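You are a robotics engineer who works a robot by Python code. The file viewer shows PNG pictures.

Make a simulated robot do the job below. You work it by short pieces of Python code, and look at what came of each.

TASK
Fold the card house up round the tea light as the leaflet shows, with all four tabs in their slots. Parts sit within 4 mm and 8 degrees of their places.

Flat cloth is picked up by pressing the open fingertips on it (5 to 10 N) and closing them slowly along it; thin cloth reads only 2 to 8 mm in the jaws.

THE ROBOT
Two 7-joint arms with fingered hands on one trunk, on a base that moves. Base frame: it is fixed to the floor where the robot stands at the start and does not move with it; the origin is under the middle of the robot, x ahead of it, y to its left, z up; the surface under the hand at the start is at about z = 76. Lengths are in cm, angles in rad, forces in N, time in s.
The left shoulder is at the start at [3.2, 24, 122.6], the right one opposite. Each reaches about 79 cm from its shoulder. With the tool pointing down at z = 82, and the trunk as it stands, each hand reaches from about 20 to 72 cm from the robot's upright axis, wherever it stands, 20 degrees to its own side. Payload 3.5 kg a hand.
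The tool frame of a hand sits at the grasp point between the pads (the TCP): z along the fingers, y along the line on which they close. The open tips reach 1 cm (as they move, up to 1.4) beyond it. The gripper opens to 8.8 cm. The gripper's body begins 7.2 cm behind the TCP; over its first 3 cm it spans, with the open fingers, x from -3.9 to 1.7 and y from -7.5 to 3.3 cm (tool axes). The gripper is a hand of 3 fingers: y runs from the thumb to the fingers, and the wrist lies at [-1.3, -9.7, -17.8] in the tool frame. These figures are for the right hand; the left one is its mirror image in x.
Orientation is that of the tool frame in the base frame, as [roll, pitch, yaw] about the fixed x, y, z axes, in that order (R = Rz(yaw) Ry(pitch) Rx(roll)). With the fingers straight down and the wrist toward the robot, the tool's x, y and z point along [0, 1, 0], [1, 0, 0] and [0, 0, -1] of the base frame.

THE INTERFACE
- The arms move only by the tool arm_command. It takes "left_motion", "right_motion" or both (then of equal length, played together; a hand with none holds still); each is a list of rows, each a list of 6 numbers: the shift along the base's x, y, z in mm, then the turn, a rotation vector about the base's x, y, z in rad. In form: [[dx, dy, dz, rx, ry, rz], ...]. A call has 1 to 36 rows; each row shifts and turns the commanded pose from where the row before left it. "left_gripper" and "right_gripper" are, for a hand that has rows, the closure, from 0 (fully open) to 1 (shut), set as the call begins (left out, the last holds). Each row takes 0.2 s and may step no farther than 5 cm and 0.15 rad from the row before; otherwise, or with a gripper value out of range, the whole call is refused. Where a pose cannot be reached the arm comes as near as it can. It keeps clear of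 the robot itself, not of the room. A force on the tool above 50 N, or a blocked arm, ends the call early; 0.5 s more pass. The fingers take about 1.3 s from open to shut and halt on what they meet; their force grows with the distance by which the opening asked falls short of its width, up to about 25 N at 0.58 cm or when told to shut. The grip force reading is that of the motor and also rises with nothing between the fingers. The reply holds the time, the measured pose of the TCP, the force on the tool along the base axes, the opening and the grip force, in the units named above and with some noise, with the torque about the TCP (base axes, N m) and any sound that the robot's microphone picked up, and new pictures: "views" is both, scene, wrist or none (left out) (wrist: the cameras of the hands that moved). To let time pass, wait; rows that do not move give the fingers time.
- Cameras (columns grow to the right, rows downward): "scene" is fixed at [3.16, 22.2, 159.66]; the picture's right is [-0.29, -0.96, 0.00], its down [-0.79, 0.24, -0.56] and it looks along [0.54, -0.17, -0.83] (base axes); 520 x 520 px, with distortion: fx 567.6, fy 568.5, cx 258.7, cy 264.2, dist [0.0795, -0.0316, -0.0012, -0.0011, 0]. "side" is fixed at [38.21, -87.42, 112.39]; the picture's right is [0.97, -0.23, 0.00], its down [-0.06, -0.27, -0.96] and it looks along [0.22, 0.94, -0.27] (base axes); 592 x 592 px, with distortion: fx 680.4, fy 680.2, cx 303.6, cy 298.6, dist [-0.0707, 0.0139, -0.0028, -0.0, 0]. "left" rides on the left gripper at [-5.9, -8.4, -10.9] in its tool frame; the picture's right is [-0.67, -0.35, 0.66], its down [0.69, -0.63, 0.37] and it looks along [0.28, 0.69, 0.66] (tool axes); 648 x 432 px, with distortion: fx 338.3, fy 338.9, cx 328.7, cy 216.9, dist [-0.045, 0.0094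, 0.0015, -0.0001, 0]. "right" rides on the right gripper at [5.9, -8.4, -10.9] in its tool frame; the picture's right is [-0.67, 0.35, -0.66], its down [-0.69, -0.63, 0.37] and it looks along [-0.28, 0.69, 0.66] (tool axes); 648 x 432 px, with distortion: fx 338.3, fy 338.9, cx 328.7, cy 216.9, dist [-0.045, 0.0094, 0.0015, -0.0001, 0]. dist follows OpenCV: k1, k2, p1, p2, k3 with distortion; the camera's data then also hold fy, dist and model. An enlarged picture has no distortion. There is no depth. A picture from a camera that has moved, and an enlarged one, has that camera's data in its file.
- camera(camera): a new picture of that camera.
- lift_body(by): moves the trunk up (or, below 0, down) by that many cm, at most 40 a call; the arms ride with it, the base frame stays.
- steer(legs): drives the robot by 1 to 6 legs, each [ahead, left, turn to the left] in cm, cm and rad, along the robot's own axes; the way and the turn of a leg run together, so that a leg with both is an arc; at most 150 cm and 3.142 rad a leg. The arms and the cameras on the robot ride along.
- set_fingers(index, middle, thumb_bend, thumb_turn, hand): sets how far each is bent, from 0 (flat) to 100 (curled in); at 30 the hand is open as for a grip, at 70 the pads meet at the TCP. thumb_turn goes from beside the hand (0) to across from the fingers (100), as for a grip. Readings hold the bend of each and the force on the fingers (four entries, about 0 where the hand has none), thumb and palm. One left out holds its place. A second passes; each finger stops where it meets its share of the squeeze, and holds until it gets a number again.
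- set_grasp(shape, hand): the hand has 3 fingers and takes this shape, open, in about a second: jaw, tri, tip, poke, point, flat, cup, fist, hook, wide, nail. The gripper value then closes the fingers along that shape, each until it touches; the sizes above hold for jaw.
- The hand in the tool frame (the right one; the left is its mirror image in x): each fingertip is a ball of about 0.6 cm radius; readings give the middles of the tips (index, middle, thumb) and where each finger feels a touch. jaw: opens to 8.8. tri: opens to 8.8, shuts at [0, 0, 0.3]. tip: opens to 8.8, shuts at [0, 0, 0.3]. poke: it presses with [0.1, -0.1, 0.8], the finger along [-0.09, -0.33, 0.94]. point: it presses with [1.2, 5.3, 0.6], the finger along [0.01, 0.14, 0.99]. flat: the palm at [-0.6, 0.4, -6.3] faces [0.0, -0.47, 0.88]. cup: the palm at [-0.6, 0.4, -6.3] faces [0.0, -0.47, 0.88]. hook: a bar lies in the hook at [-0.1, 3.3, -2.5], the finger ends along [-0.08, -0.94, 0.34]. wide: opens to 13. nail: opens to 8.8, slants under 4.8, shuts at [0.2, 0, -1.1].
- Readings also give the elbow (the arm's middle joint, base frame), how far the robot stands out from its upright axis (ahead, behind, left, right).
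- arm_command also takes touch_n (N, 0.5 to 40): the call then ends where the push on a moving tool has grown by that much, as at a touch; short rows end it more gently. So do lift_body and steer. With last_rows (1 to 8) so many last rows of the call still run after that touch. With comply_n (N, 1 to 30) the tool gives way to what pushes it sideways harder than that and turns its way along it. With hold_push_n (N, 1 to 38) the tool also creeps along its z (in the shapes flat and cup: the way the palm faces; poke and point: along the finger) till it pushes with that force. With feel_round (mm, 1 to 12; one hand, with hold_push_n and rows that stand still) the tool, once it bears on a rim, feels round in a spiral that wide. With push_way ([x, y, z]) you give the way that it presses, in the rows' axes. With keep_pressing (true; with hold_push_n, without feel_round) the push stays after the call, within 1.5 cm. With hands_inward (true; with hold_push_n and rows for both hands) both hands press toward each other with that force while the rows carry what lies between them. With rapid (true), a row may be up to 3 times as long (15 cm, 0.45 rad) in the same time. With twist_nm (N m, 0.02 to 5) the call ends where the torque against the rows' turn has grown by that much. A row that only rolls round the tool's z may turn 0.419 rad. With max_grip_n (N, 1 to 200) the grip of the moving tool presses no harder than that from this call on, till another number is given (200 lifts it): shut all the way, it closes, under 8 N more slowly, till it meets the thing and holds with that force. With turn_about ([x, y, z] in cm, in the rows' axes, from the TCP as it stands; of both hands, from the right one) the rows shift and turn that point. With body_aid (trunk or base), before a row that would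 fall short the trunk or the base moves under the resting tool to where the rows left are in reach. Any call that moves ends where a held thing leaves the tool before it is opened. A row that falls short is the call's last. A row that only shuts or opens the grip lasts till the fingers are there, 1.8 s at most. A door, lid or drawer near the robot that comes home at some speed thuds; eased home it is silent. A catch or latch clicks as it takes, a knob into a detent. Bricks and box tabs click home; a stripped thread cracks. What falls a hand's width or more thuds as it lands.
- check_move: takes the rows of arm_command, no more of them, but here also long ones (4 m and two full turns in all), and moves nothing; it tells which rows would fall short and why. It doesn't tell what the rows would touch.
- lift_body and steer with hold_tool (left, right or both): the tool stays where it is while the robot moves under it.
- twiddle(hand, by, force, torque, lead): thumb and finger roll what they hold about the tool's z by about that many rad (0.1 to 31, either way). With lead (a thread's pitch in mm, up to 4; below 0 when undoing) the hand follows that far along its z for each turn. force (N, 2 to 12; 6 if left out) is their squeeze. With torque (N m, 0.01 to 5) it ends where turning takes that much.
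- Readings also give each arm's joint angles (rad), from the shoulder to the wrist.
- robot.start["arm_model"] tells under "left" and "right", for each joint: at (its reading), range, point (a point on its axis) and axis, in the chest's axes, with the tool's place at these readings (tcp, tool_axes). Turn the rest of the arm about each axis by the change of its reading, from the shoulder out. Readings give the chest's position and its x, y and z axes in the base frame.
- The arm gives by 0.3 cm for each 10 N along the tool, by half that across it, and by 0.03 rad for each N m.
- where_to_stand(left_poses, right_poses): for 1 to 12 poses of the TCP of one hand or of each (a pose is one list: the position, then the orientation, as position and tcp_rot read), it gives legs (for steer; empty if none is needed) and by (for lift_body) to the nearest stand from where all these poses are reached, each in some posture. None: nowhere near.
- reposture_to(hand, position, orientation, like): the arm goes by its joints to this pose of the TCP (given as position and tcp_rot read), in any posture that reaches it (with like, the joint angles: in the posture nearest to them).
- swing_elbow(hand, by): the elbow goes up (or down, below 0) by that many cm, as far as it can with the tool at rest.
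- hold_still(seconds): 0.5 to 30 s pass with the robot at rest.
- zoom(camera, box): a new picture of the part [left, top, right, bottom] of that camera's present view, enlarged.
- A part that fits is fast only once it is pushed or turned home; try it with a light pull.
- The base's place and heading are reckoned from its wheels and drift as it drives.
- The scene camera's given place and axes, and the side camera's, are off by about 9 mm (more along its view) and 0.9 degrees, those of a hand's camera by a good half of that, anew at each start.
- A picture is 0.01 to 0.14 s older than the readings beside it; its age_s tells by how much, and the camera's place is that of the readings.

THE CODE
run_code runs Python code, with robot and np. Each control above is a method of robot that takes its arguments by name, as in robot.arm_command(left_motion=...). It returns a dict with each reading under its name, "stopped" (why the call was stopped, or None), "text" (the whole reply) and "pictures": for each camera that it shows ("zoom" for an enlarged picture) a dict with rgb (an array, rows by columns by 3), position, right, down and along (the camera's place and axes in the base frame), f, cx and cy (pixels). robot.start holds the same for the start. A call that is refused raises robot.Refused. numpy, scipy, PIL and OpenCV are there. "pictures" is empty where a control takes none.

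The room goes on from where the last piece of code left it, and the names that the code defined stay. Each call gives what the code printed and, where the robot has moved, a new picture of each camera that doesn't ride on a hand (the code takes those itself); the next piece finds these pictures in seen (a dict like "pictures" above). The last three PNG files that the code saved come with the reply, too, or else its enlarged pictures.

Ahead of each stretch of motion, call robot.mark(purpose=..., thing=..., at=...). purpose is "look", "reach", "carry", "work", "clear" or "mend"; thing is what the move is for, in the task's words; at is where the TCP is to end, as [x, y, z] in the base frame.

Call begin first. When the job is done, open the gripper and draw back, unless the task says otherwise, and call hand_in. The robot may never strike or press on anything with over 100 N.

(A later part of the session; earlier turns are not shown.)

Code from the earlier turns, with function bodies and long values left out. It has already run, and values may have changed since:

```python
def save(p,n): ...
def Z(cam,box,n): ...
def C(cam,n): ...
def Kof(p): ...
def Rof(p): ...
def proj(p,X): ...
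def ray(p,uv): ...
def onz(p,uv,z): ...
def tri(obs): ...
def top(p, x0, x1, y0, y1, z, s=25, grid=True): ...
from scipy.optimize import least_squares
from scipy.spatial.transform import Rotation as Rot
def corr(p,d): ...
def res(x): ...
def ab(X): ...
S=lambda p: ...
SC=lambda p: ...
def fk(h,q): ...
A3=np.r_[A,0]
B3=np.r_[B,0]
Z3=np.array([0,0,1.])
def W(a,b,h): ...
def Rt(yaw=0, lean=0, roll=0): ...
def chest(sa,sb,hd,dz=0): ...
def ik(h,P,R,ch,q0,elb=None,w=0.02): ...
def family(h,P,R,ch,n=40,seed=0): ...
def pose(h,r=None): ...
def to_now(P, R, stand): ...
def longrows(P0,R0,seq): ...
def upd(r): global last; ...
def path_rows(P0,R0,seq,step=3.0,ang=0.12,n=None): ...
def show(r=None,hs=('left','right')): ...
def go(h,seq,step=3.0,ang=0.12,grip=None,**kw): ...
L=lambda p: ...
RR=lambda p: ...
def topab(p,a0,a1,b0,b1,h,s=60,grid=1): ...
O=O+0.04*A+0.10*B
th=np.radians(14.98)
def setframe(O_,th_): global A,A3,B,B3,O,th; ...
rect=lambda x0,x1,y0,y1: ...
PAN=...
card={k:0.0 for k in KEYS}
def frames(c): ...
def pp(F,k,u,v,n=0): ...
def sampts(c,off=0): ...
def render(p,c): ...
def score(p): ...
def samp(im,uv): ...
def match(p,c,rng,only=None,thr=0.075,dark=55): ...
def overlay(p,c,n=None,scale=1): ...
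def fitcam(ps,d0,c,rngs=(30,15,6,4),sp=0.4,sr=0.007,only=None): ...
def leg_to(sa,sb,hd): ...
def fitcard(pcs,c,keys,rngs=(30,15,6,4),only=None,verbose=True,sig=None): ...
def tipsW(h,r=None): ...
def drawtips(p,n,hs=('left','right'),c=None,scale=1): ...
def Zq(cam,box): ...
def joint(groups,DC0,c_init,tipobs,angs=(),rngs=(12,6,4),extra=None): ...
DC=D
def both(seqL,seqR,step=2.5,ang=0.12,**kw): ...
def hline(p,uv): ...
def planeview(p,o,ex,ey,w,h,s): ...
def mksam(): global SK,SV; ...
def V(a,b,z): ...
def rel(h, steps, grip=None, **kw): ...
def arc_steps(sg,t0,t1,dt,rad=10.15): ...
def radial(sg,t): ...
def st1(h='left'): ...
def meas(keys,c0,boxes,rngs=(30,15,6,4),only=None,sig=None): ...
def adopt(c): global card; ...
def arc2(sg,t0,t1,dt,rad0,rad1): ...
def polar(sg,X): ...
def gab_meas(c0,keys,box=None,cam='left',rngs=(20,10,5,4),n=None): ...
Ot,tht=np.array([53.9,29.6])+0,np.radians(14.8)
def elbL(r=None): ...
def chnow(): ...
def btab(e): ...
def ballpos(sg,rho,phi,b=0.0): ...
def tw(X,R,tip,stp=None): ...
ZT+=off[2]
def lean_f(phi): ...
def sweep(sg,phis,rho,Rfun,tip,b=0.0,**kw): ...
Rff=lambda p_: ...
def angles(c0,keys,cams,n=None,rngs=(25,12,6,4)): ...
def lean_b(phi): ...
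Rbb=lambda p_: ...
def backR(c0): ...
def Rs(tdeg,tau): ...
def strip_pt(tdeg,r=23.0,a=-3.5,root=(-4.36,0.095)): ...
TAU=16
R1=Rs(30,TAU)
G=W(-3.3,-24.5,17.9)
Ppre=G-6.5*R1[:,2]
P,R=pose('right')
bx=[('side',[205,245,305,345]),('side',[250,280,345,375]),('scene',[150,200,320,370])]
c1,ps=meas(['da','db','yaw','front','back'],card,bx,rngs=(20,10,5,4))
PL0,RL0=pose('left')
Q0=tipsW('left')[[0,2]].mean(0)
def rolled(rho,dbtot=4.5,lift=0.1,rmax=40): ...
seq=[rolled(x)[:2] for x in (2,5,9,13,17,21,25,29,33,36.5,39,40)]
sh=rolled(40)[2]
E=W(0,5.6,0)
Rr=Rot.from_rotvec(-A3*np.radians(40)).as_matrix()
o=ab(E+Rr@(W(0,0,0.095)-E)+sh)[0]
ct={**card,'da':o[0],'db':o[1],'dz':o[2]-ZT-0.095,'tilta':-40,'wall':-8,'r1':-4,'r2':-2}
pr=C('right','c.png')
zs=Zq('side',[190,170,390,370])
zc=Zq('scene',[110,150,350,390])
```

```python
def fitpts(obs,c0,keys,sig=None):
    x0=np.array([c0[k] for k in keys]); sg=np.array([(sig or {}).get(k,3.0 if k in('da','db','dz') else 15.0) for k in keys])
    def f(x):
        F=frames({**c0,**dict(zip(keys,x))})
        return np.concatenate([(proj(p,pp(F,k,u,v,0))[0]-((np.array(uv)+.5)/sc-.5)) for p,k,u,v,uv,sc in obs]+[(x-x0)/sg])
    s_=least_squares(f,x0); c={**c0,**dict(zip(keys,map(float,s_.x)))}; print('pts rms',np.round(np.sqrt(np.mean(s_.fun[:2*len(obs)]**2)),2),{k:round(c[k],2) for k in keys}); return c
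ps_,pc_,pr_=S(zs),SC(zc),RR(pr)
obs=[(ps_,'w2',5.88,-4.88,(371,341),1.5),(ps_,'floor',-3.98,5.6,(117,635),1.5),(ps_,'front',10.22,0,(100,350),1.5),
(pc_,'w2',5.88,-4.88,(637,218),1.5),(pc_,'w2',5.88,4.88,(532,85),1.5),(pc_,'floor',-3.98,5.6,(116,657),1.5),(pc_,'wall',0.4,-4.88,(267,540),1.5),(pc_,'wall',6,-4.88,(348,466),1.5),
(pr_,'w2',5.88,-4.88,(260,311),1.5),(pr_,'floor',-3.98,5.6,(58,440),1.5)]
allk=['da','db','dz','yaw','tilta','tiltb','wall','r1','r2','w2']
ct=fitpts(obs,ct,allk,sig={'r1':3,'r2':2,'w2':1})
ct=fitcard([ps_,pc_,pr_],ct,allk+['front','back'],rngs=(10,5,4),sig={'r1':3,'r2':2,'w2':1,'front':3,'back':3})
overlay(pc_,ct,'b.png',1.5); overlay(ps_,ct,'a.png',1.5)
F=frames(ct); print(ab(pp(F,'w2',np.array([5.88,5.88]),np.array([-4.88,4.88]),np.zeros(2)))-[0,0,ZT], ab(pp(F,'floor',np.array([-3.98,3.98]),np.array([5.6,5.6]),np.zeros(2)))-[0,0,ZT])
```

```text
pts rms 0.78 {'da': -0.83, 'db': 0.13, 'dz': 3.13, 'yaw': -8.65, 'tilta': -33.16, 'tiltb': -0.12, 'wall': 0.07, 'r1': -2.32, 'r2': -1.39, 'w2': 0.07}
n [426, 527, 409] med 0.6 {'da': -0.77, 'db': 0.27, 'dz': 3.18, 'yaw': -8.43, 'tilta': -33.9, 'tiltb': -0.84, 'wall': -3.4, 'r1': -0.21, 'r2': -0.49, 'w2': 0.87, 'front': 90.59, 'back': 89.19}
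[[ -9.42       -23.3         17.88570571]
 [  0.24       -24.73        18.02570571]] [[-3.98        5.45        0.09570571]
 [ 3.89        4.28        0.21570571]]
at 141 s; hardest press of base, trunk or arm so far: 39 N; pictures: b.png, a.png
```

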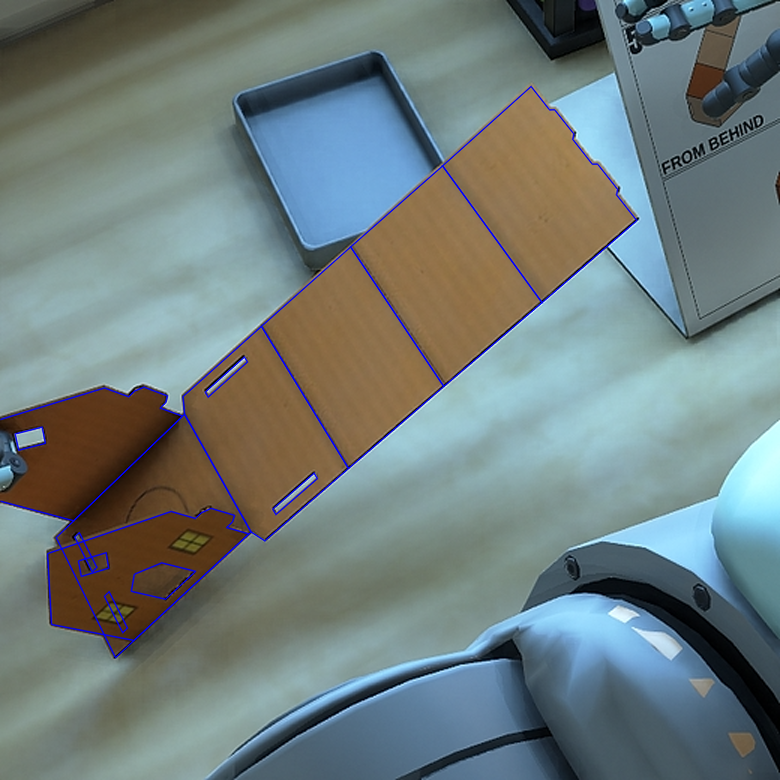

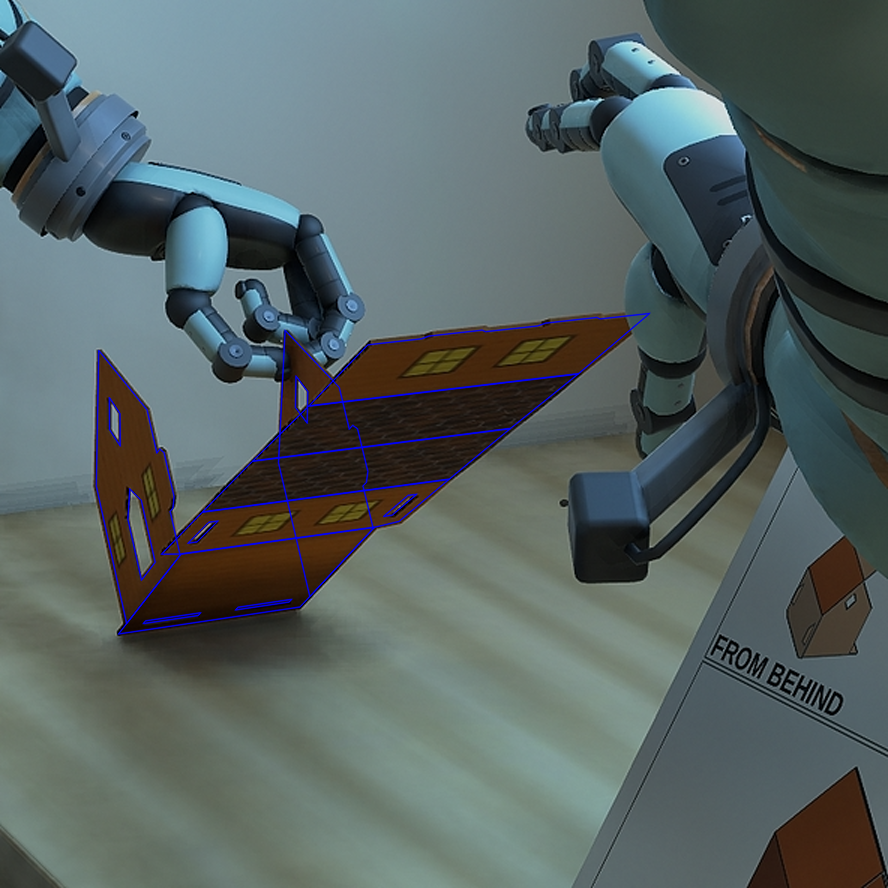

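```python
F=frames(ct); Ec=pp(F,'floor',0.,5.6,0.); thn=th+np.radians(ct['yaw']); Bn=np.array([-np.sin(thn),np.cos(thn)]); o_old=F['floor'][0]
setframe(Ec[:2]-5.6*Bn,thn); o=ab(o_old)[0]; ct={**ct,'da':o[0],'db':o[1],'yaw':0.0}
F=frames(ct); Gp=pp(F,'w2',4.55,0.,0.); print(ab(Gp)-[0,0,ZT],np.degrees(np.arcsin(F['w2'][1][2])),np.degrees(th-tht),btab(O))
TAU=10; R1=Rs(30.5,TAU); G=Gp-0.3*R1[:,2]
robot.mark(purpose='reach',thing='end of the card house strip',at=[float(v) for v in G])
r=go('right',[(G-3*R1[:,2],R1,2.0),(G,R1,1.2)],grip=0.55); show(hs=['right'])
pr=C('right','c.png'); c=fitcard([RR(pr)],ct,['da','db','dz'],rngs=(15,8,4),only=['w2','r2','r1']); drawtips(RR(pr),'c.png',('right',),c,1.5)
zc=Zq('scene',[220,140,340,260]); drawtips(SC(zc),'b.png',('right',),ct,1.5)
```

```text
[[ -0.25       -22.49        17.27570571]] 30.658941256483022 -2.2603981211600885 -4.5
t 142.6 stopped: None []
  right tcp [ -0.2  -22.45  17.46] F(a,b,z) [-0.2  0.  -0.6] open 3.8 ff [0.0, 0.0, 0.0, 0.1, 0.0, 0.0] elbow [-16.5  -62.4  109.87] q [ 0.85  0.9  -1.44  1.61 -2.41 -0.88 -2.52]
    tips [[-0.69, -20.76, 19.51], [0.66, -20.97, 19.64], [-0.19, -23.42, 15.05]] bend [52.0, 52.0, 53.0, 100.0]
n [103] med 0.59 {'da': 0.36, 'db': 1.3, 'dz': 3.33}
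at 143 s; hardest press of base, trunk or arm so far: 39 N; pictures: scene, side, c.png, b.png
```

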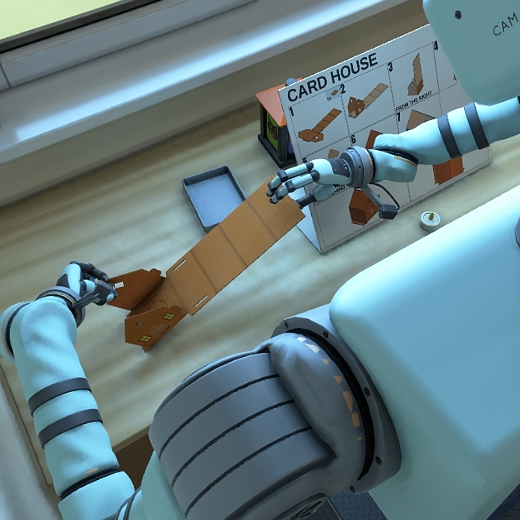

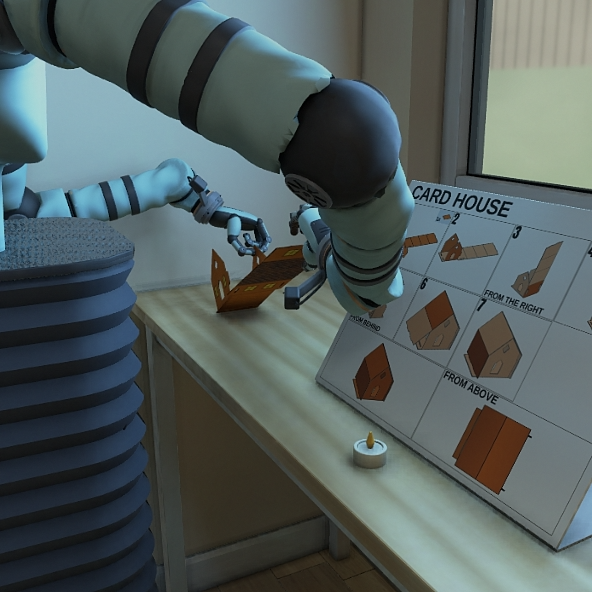

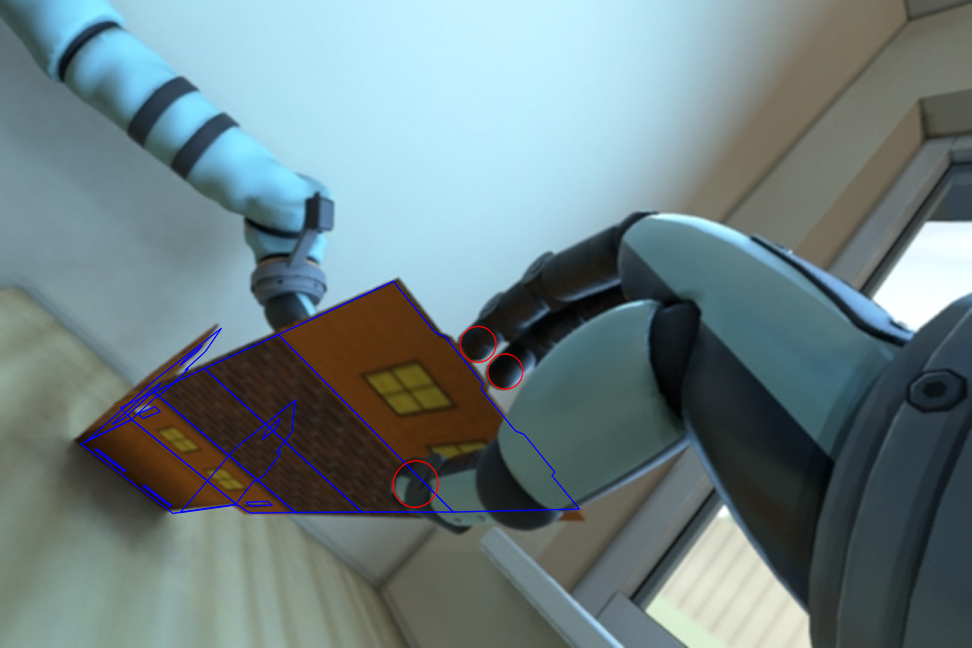

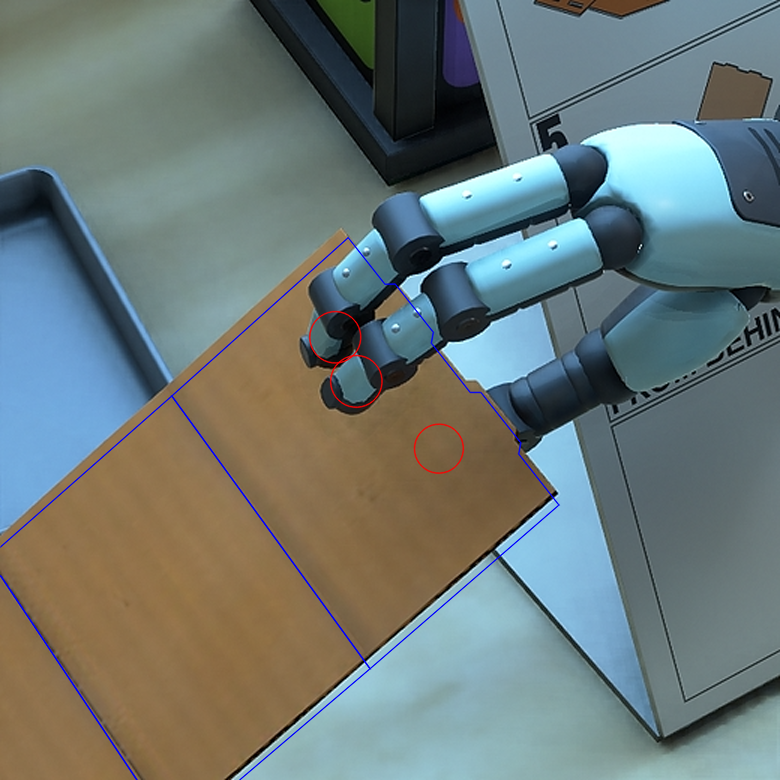

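```python
r=upd(robot.arm_command(right_motion=[[0]*6],right_gripper=1.0,max_grip_n=12)); show()
def snap(c0,keys,boxes,rngs=(12,6,4),sig=None,n=True,only=None):
    ps=[corr(Zq(cam,b) if b is not None else robot.camera(camera=cam)['pictures'][cam],DC[cam]) for cam,b in boxes]
    c=fitcard(ps,c0,keys,rngs=rngs,sig=sig,only=only)
    if n:
        for p,nm in zip(ps,'abc'): overlay(p,c,nm+'.png',1.5)
    return c,ps
ct,ps=snap(ct,allk+['front','back'],[('side',[190,200,350,360]),('scene',[100,160,330,390]),('left',None)],sig={'r1':3,'r2':3,'w2':3,'front':3,'back':3})
F=frames(ct); o,U,Vv,N=F['w2']; Tm=tipsW('right'); gp=(Tm[2]+Tm[:2].mean(0))/2; print('grip on w2',(gp-o)@U,(gp-o)@Vv,(gp-o)@N)
o,U,Vv,N=F['back']; q_=tipsW('left')[[0,2]].mean(0); print('grip on back',(q_-o)@U,(q_-o)@Vv,(q_-o)@N)
```

```text
t 145.1 stopped: None []
  left tcp [4.13 5.72 9.55] F(a,b,z) [-0.1 -0.3  0. ] open 0.01 ff [13.2, 0.1, 0.1, 0.1, 13.3, 0.1] elbow [-36.01  16.66  95.38] q [ 0.1   0.43  0.02  1.74  1.24 -1.15  0.62]
    tips [[4.3, 6.25, 10.5], [3.35, 9.3, 12.81], [3.21, 6.24, 10.54]] bend [76.0, 100.0, 50.0, 100.0]
  right tcp [ -0.17 -22.48  17.45] F(a,b,z) [0.2 0.4 0.1] open 0.0 ff [7.3, 4.3, 0.0, 0.0, 11.6, 0.0] elbow [-16.64 -62.32 109.96] q [ 0.85  0.91 -1.44  1.61 -2.41 -0.88 -2.51]
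    tips [[-0.67, -21.97, 17.56], [0.75, -22.21, 17.7], [-0.08, -22.49, 16.82]] bend [70.0, 71.0, 70.0, 100.0]
n [379, 487, 192] med 0.49 {'da': -0.03, 'db': 0.89, 'dz': 3.17, 'yaw': 0.53, 'tilta': -34.31, 'tiltb': -0.1, 'wall': -4.19, 'r1': 0.53, 'r2': -1.78, 'w2': 2.69, 'front': 90.29, 'back': 89.39}
grip on w2 4.313858303967205 -0.18413054665029577 0.08616417448281513
grip on back 8.979400350138713 0.30750659952089854 0.23205701915260363
at 145 s; hardest press of base, trunk or arm so far: 39 N; pictures: scene, side, a.png, b.png, c.png
```

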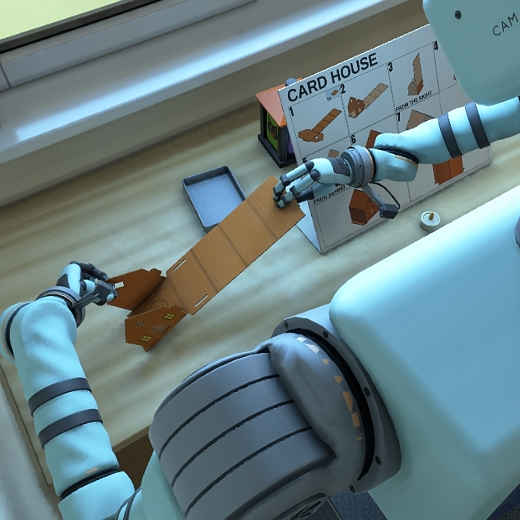

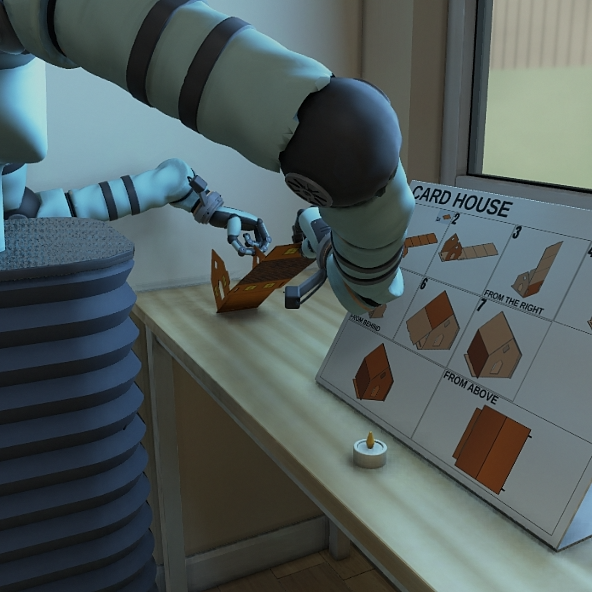

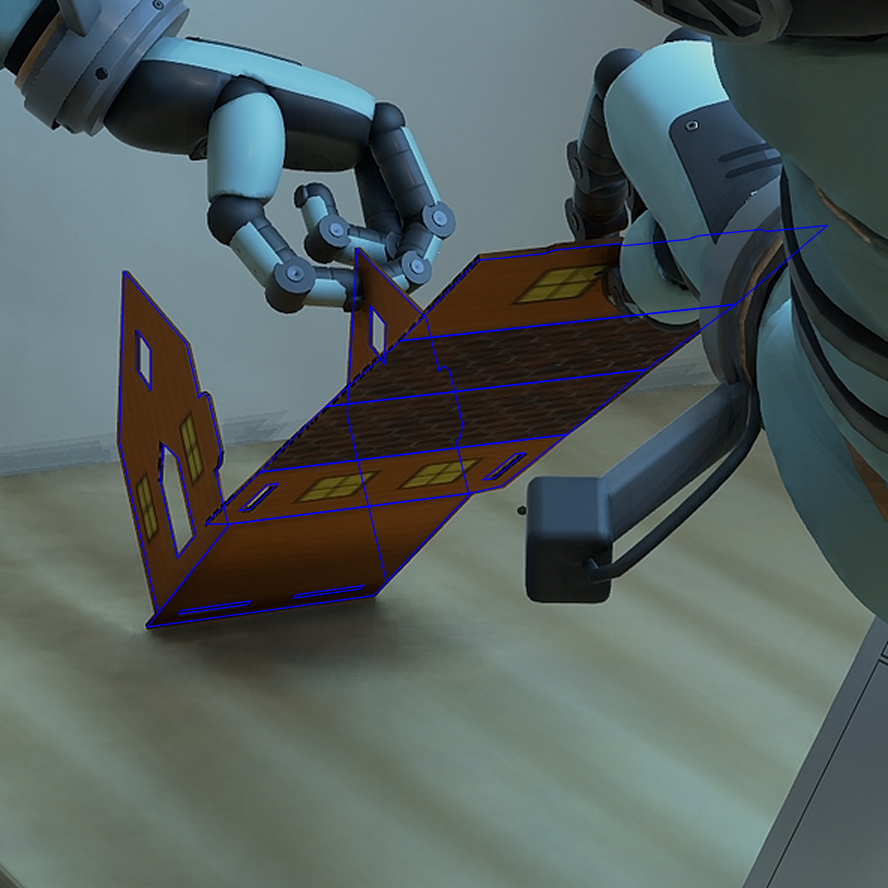

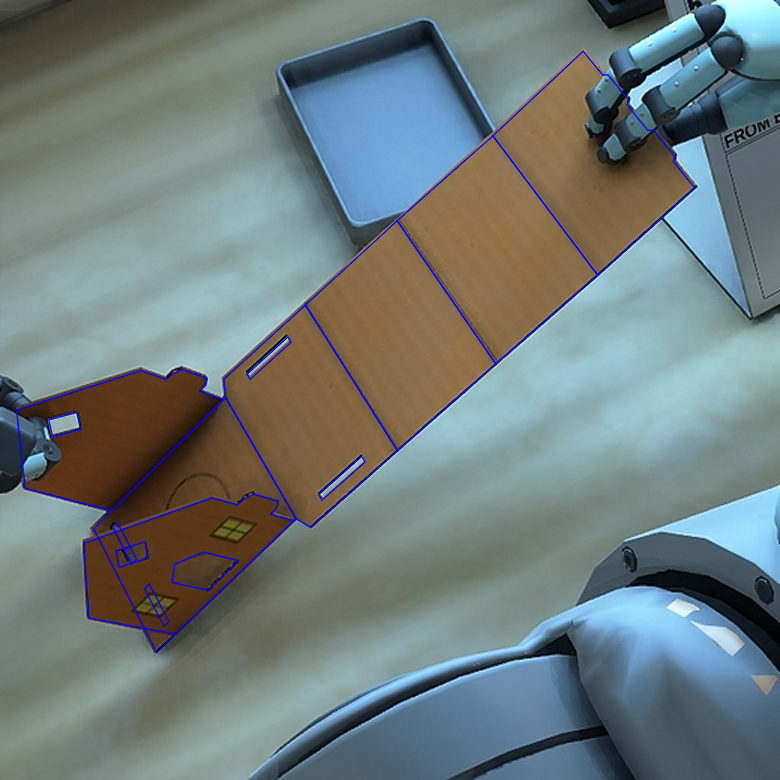

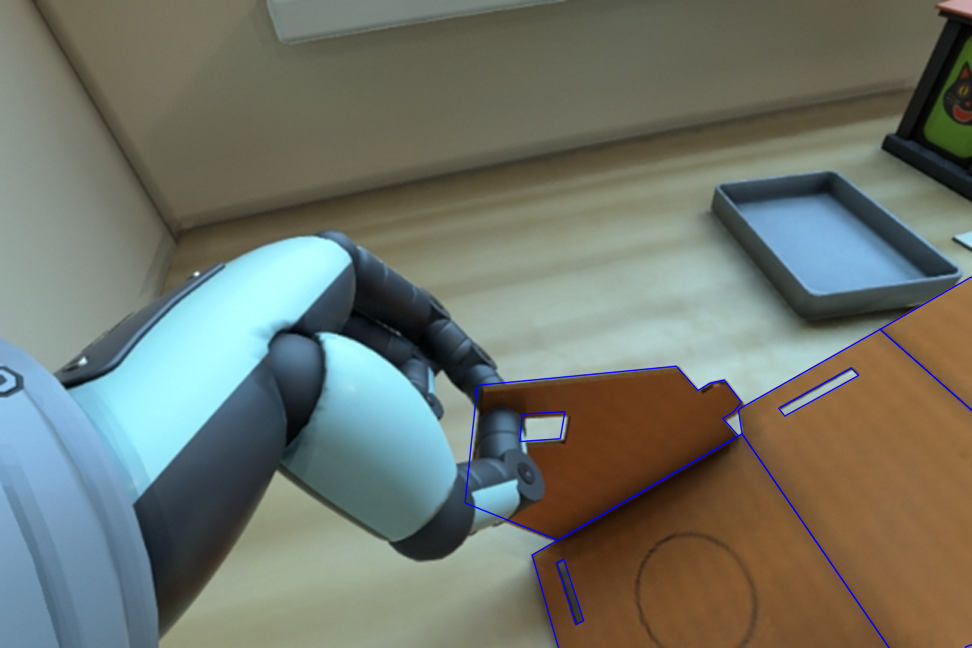

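```python
F=frames(ct); E0=pp(F,'floor',0.,5.6,-0.095); root0=pp(F,'floor',0.,-4.36,0.)
PL,RL=pose('left'); PR,RRr=pose('right'); Qn=tipsW('left')[[0,2]].mean(0); Gn=gp.copy()
d=Gn-root0; L0=np.hypot(d@B3,d[2]); tc0=np.degrees(np.arctan2(d[2],-d@B3)); rho0=-ct['tilta']; print(L0,tc0,ab(E0)-[0,0,ZT])
def rotA(deg): return Rot.from_rotvec(A3*np.radians(deg)).as_matrix()   # + lowers the right side
def state(s,tc,dL,lag):
    Rr=rotA(rho0*s); sh=B3*1.2*s+Z3*0.06*np.sin(np.pi*s)
    Q=E0+Rr@(Qn-E0)+sh; root=E0+Rr@(root0-E0)+sh; t=np.radians(tc)
    G=root+(L0+dL)*(-B3*np.cos(t)+Z3*np.sin(t))+A3*(d@A3)
    Ql=rotA(10*s); Qr=rotA(-(tc-tc0-lag))
    return (Q+Ql@(PL-Qn),Ql@RL),(G+Qr@(PR-Gn),Qr@RRr)
ss=np.linspace(0,1,15)[1:]; ss=0.5*ss+0.5*(3*ss**2-2*ss**3)
sts=[state(s_,tc0+(66-tc0)*s_,-0.17*min(1,s_*1.6),8*min(1,s_*1.6)) for s_ in ss]
sL=[a for a,b in sts]; sR=[b for a,b in sts]
both(sL,sR,step=4,ang=0.14,check=True)
robot.mark(purpose='work',thing='fold the slotted wall up',at=[float(v) for v in sR[-1][0]])
r=both(sL,sR,step=4,ang=0.14); show(); print(elbL())
c0={**card,'da':0,'db':1.2,'dz':0,'yaw':0.5,'tilta':0,'tiltb':0,'wall':59,'r1':15,'r2':0,'w2':-15,'front':90.3,'back':89.4}
c2,ps=snap(c0,allk+['front','back'],[('side',[190,170,370,350]),('scene',[90,190,290,390]),('right',None)],rngs=(30,15,6,4),sig={'front':3,'back':3,'tilta':2,'tiltb':2})
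```

```text
22.70961859935576 30.41383811163973 [[-0.06        5.47        0.03570571]]
every row is in reach
left fingertips at the last pose, as now bent (base frame): [[58.4, 27.4, 85.1], [57.0, 29.8, 87.9], [57.5, 27.2, 85.1]]
right fingertips at the last pose, as now bent (base frame): [[56.3, 13.1, 96.7], [57.8, 13.3, 96.9], [57.1, 12.4, 96.3]]
t 148.3 stopped: None []
  left tcp [4.22 1.2  8.29] F(a,b,z) [0.4 0.8 0.9] open 0.01 ff [12.9, 0.0, 0.0, 0.0, 12.6, 0.0] elbow [-35.43  13.51  94.27] q [ 0.11  0.32 -0.09  1.82  0.91 -1.2   0.75]
    tips [[4.35, 1.41, 9.47], [3.45, 4.18, 12.11], [3.32, 1.46, 9.37]] bend [77.0, 100.0, 50.0, 100.0]
  right tcp [ -0.27 -12.59  21.13] F(a,b,z) [-0.6 -1.2  0.8] open 0.0 ff [7.4, 5.2, 0.1, 0.0, 12.9, 0.0] elbow [ -8.87 -56.18 117.99] q [ 1.27  0.79 -1.56  1.85 -2.53 -0.01 -2.64]
    tips [[-0.78, -12.08, 20.99], [0.53, -12.2, 21.25], [-0.31, -12.85, 20.61]] bend [70.0, 71.0, 70.0, 100.0]
10.4
n [301, 310, 337] med 0.62 {'da': -0.01, 'db': 1.2, 'dz': 0.22, 'yaw': -0.75, 'tilta': -0.18, 'tiltb': 0.79, 'wall': 55.57, 'r1': 12.2, 'r2': 3.48, 'w2': -2.06, 'front': 90.23, 'back': 91.68}
at 148 s; hardest press of base, trunk or arm so far: 39 N; pictures: scene, side, a.png, b.png, c.png
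```

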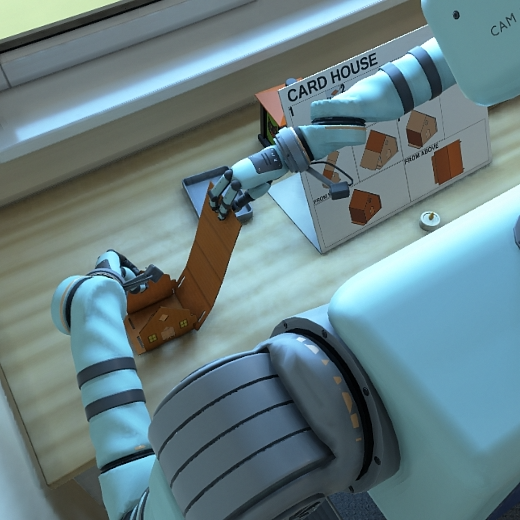

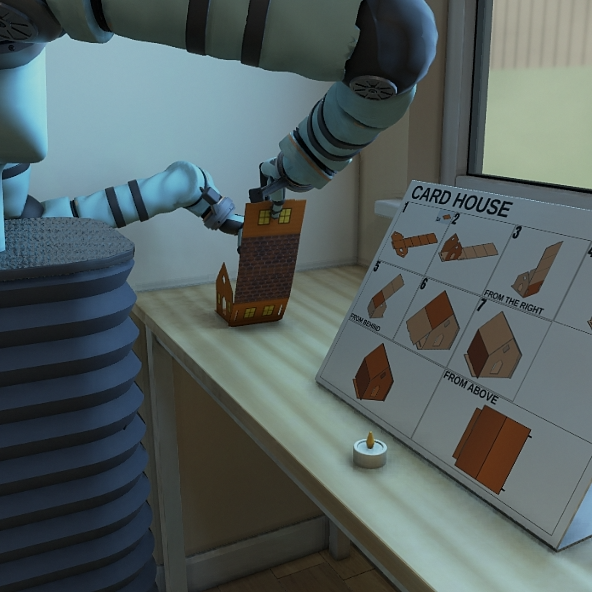

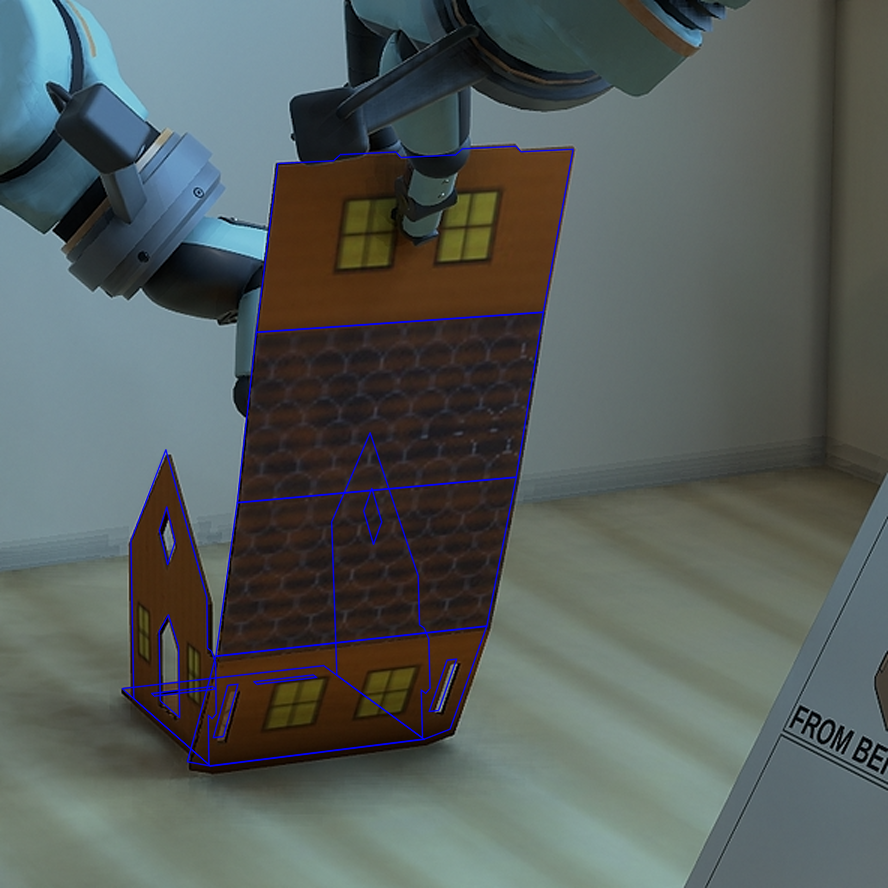

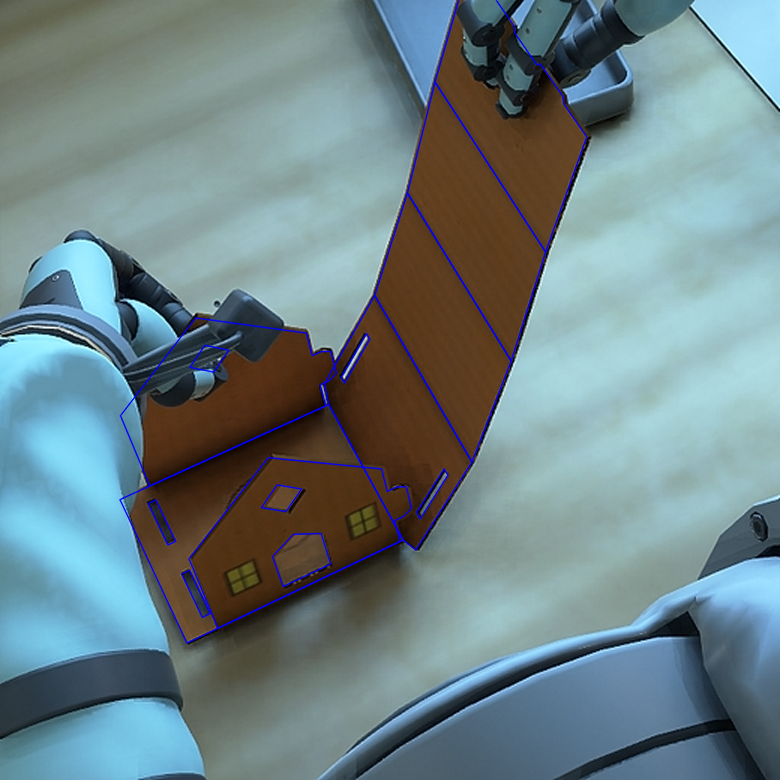

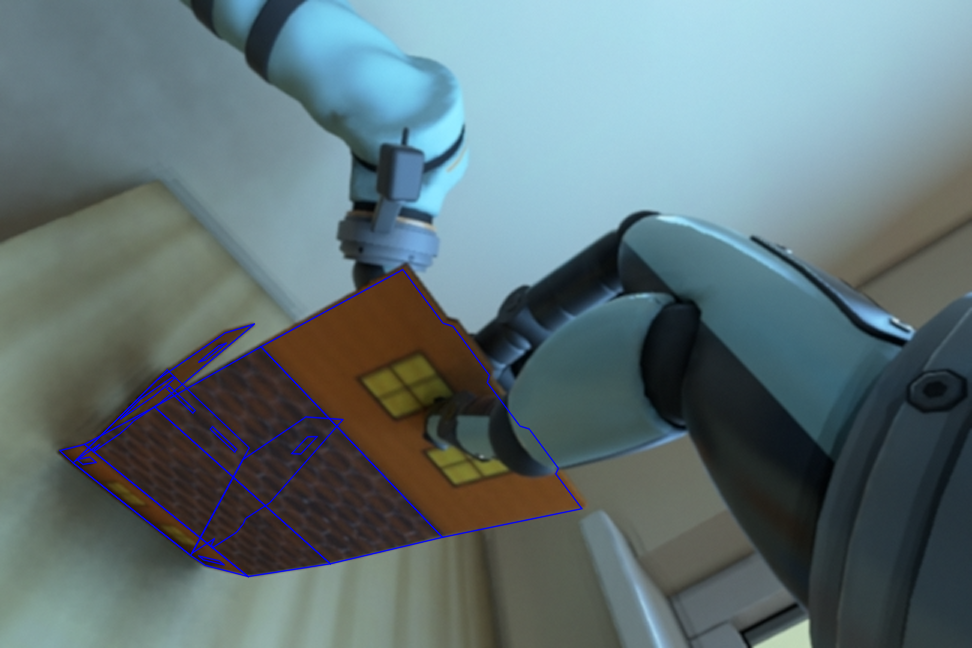

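```python
pl=C('left','a.png'); F=frames(c2)
def zoom_at(cam,X,half,pcam=None):
    p=corr(robot.camera(camera=cam)['pictures'][cam],DC[cam]); u,v=proj(p,X)[0]; H,Wd=p['rgb'].shape[:2]; hw=half*Wd/H
    u=np.clip(u,hw,Wd-hw); v=np.clip(v,half,H-half)
    return corr(Zq(cam,[u-hw,v-half,u+hw,v+half]),DC[cam])
cl=fitcard([L(pl)],c2,['da','db','dz','yaw','tilta','tiltb','wall','r1','front','back'],rngs=(12,6,4),sig={'front':2,'back':2,'tilta':1,'tiltb':1}); overlay(L(pl),cl,'a.png',1.5)
zb=zoom_at('left',pp(F,'back',2.8,-5.0,0),45); save(zb,'b.png')
zf=zoom_at('left',pp(F,'front',2.8,-5.0,0),45); save(zf,'c.png')
```

```text
n [150] med 0.19 {'da': 0.05, 'db': 1.06, 'dz': 0.08, 'yaw': -0.09, 'tilta': 0.78, 'tiltb': 1.82, 'wall': 54.42, 'r1': 12.85, 'front': 90.23, 'back': 92.67}
at 148 s; hardest press of base, trunk or arm so far: 39 N; pictures: a.png, b.png, c.png
```

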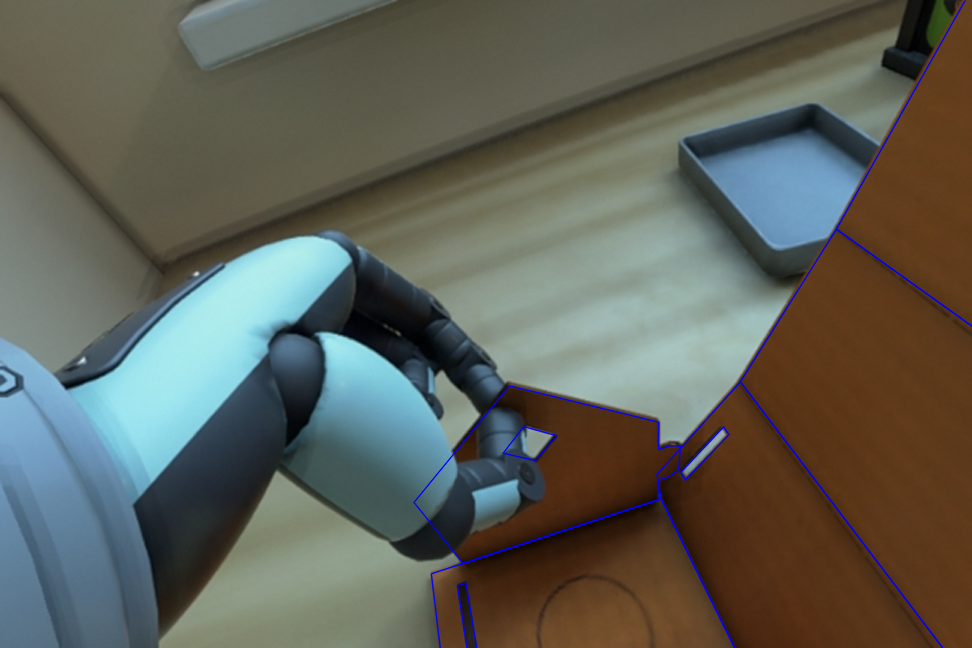

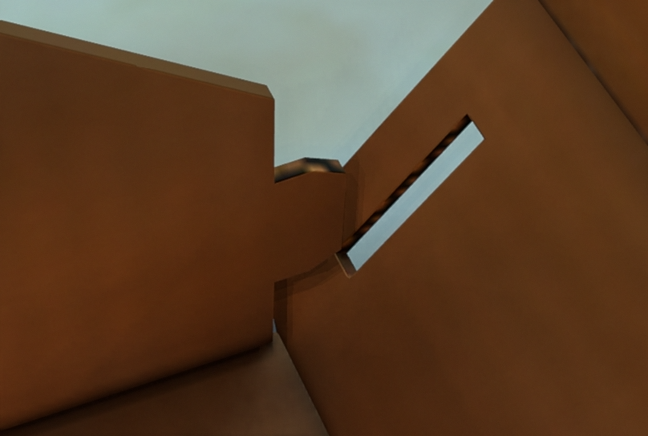

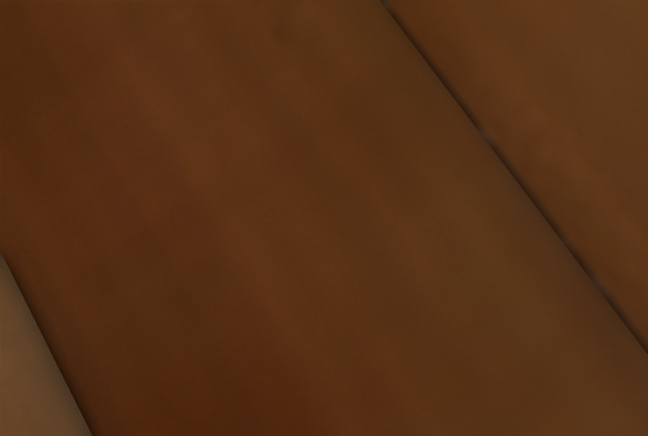

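```python
def swingR(dtc,root,dL=0.0,dlag=0.0,shift=np.zeros(3),n=None):
    PR,RRr=pose('right'); G=PR+0.3*RRr[:,2]; d=G-root; L_=np.hypot(d@B3,d[2]); t0=np.degrees(np.arctan2(d[2],-d@B3)); n=n or int(np.ceil(abs(dtc)/4)); out=[]
    for f in np.linspace(0,1,n+1)[1:]:
        t=np.radians(t0+dtc*f); g=min(1,2*f); Q=rotA(-(dtc-dlag)*f)
        out.append((root+shift*g+(L_+dL*f)*(-B3*np.cos(t)+Z3*np.sin(t))+A3*(d@A3)+Q@(PR-G),Q@RRr))
    print('chord',round(L_,2),round(t0,1)); return out
root=pp(frames(c2),'floor',0.,-4.36,0.)
sR=swingR(11,root,dL=-0.08,dlag=3,shift=V(0,0,-0.22),n=4); PL,RL=pose('left')
sL=[(PL+V(0.08,0,-0.17)*min(1,2*f),RL) for f in (0.25,0.5,0.75,1)]
rl=[[float(v) for v in np.r_[V(0.04,0,-0.085)*10,0,0,0]]]*2+[[0.0]*6]*2
r=upd(robot.arm_command(left_motion=rl,right_motion=path_rows(*pose('right'),sR,4,0.14))); show()
c3,ps=snap({**c2,'dz':0,'tiltb':0,'wall':65},allk+['front','back'],[('side',[190,170,370,350]),('scene',[90,190,290,390])],rngs=(20,10,5,4),sig={'front':3,'back':3,'tilta':2,'tiltb':2},n=False)
pl=C('left','a.png')
cl=fitcard([L(pl)],c3,['da','db','dz','yaw','tilta','tiltb','wall','r1','back'],rngs=(12,6,4),sig={'front':2,'back':2,'tilta':1,'tiltb':1}); F=frames(c3)
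save(zoom_at('left',pp(F,'back',2.8,-5.0,0),40),'a.png'); save(zoom_at('side',pp(F,'wall',3,0,0),32),'b.png'); save(zoom_at('scene',pp(F,'wall',3,0,0),45),'c.png')
```

```text
chord 22.55 65.7
t 149.5 stopped: None []
  left tcp [4.17 1.17 8.11] F(a,b,z) [-0.2  1.2  3. ] open 0.01 ff [15.0, 0.0, 0.0, 0.0, 14.8, 0.1] elbow [-35.14  13.55  94.07] q [ 0.12  0.32 -0.1   1.81  0.91 -1.19  0.75]
    tips [[4.31, 1.38, 9.29], [3.4, 4.15, 11.93], [3.25, 1.46, 9.23]] bend [77.0, 100.0, 50.0, 100.0]
  right tcp [-0.28 -8.53 22.26] F(a,b,z) [ 0.1 -0.3  0.8] open 0.0 ff [7.3, 5.6, 0.0, 0.0, 13.2, 0.1] elbow [ -6.75 -50.41 122.27] q [ 1.49  0.66 -1.66  1.81 -2.47  0.15 -2.6 ]
    tips [[-0.79, -8.05, 22.06], [0.64, -8.13, 22.25], [-0.32, -8.87, 21.78]] bend [70.0, 70.0, 70.0, 100.0]
n [342, 314] med 0.38 {'da': 0.1, 'db': 1.06, 'dz': 0.02, 'yaw': -0.85, 'tilta': -0.23, 'tiltb': 0.33, 'wall': 62.68, 'r1': 17.18, 'r2': 5.41, 'w2': -5.07, 'front': 90.05, 'back': 90.82}
n [135] med 0.26 {'da': 0.04, 'db': 0.99, 'dz': 0.04, 'yaw': -0.22, 'tilta': 0.31, 'tiltb': 1.93, 'wall': 60.54, 'r1': 18.75, 'back': 92.53}
at 150 s; hardest press of base, trunk or arm so far: 39 N; pictures: scene, side, a.png, b.png, c.png
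```

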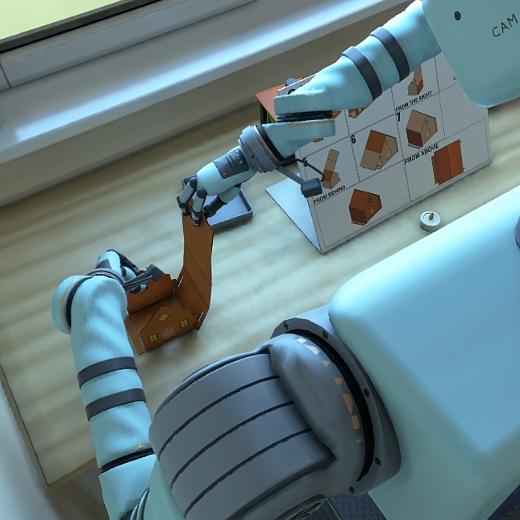

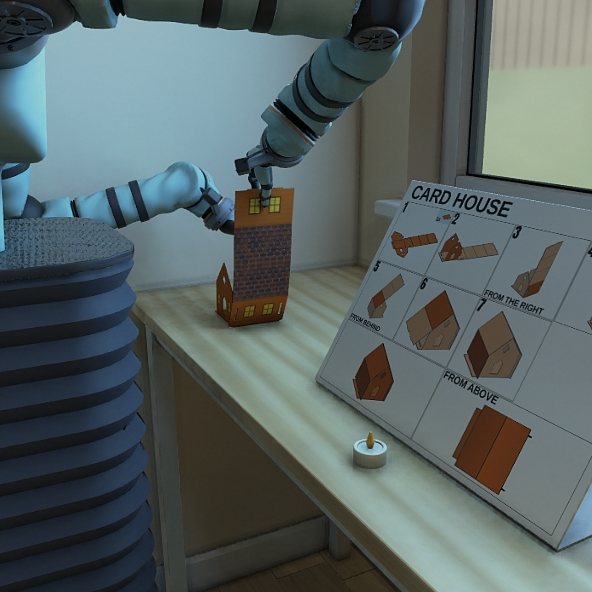

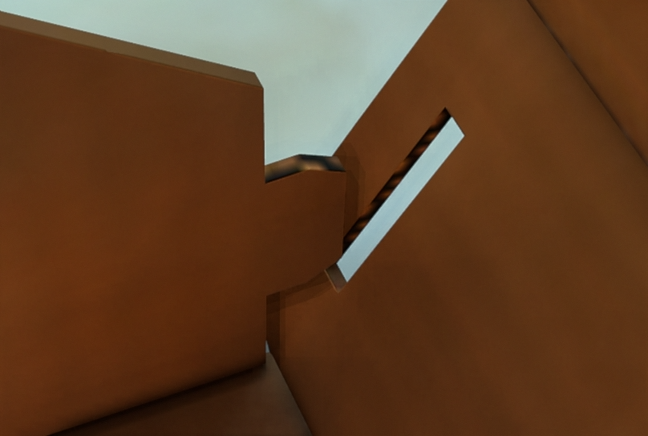

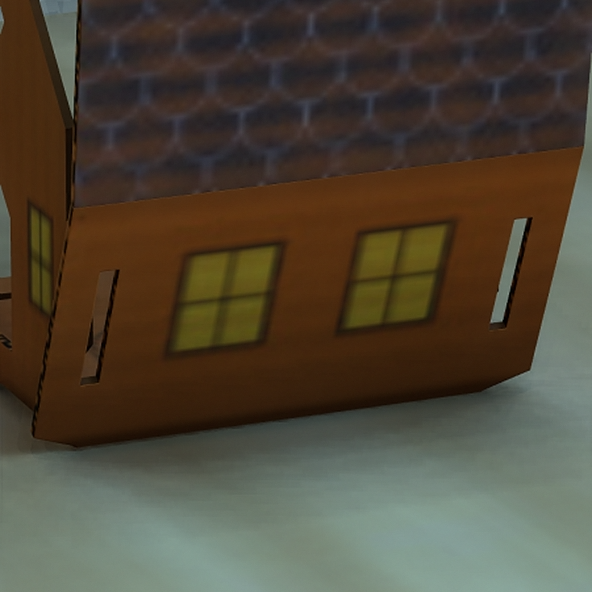

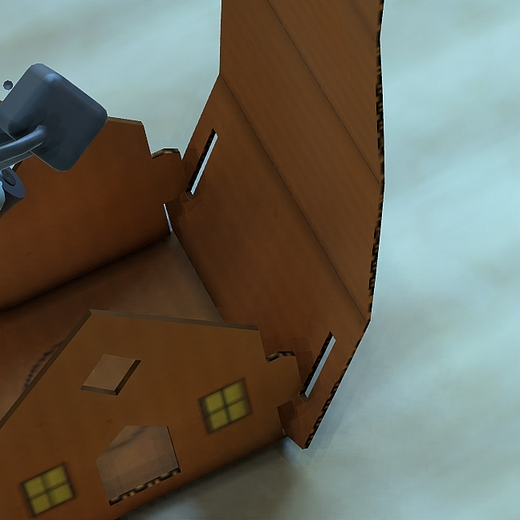

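```python
show()
F=frames(c3); X=pp(F,'floor',0.,-4.36,3.5)
ps=[zoom_at('side',X,45),zoom_at('scene',X,55)]
save(ps[0],'a.png'); save(ps[1],'b.png'); pl=C('left','c.png')
print(PAN)
```

```text
t 149.5 stopped: None []
  left tcp [4.17 1.17 8.11] F(a,b,z) [-0.2  1.2  3. ] open 0.01 ff [15.0, 0.0, 0.0, 0.0, 14.8, 0.1] elbow [-35.14  13.55  94.07] q [ 0.12  0.32 -0.1   1.81  0.91 -1.19  0.75]
    tips [[4.31, 1.38, 9.29], [3.4, 4.15, 11.93], [3.25, 1.46, 9.23]] bend [77.0, 100.0, 50.0, 100.0]
  right tcp [-0.28 -8.53 22.26] F(a,b,z) [ 0.1 -0.3  0.8] open 0.0 ff [7.3, 5.6, 0.0, 0.0, 13.2, 0.1] elbow [ -6.75 -50.41 122.27] q [ 1.49  0.66 -1.66  1.81 -2.47  0.15 -2.6 ]
    tips [[-0.79, -8.05, 22.06], [0.64, -8.13, 22.25], [-0.32, -8.87, 21.78]] bend [70.0, 70.0, 70.0, 100.0]
{'floor': [[(-3.98, -4.36), (3.98, -4.36), (3.98, 5.6), (-3.98, 5.6)], [(0.81, 4.23), (3.18, 4.23), (3.18, 4.59), (0.81, 4.59)], [(-3.18, 4.23), (-0.81, 4.23), (-0.81, 4.59), (-3.18, 4.59)]], 'back': [[(0, 4.21), (5.96, 4.21), (10.22, 0), (5.96, -4.21), (4.18, -4.21), (4.18, -4.63), (3.88, -5.04), (2.08, -5.04), (1.78, -4.63), (1.78, -4.21), (0, -4.21)], [(6.1, 0), (7.14, 0.87), (8.18, 0), (7.14, -0.87)]], 'front': [[(0, 4.21), (5.96, 4.21), (10.22, 0), (5.96, -4.21), (4.18, -4.21), (4.18, -4.63), (3.88, -5.04), (2.08, -5.04), (1.78, -4.63), (1.78, -4.21), (0, -4.21)], [(6.1, 0), (7.14, 0.87), (8.18, 0), (7.14, -0.87)], [(0.8, 1.09), (3.38, 1.09), (4.27, 0), (3.38, -1.09), (0.8, -1.09)]], 'wall': [[(0, -3.98), (0.4, -4.88), (6, -4.88), (6, 4.88), (0.4, 4.88), (0, 3.98)], [(1.58, 3.8), (4.37, 3.8), (4.37, 4.16), (1.58, 4.16)], [(1.58, -4.16), (4.37, -4.16), (4.37, -3.8), (1.58, -3.8)]], 'r1': [[(0, -4.88), (6.2, -4.88), (6.2, 4.88), (0, 4.88)]], 'r2': [[(0, -4.88), (6.2, -4.88), (6.2, 4.88), (0, 4.88)]],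 'w2': [[(0, -4.88), (5.88, -4.88), (5.88, -3.1), (6.08, -2.9), (6.08, -1.1), (5.88, -0.9), (5.88, 0.9), (6.08, 1.1), (6.08, 2.9), (5.88, 3.1), (5.88, 4.88), (0, 4.88)]]}
at 150 s; hardest press of base, trunk or arm so far: 39 N; pictures: a.png, b.png, c.png
```

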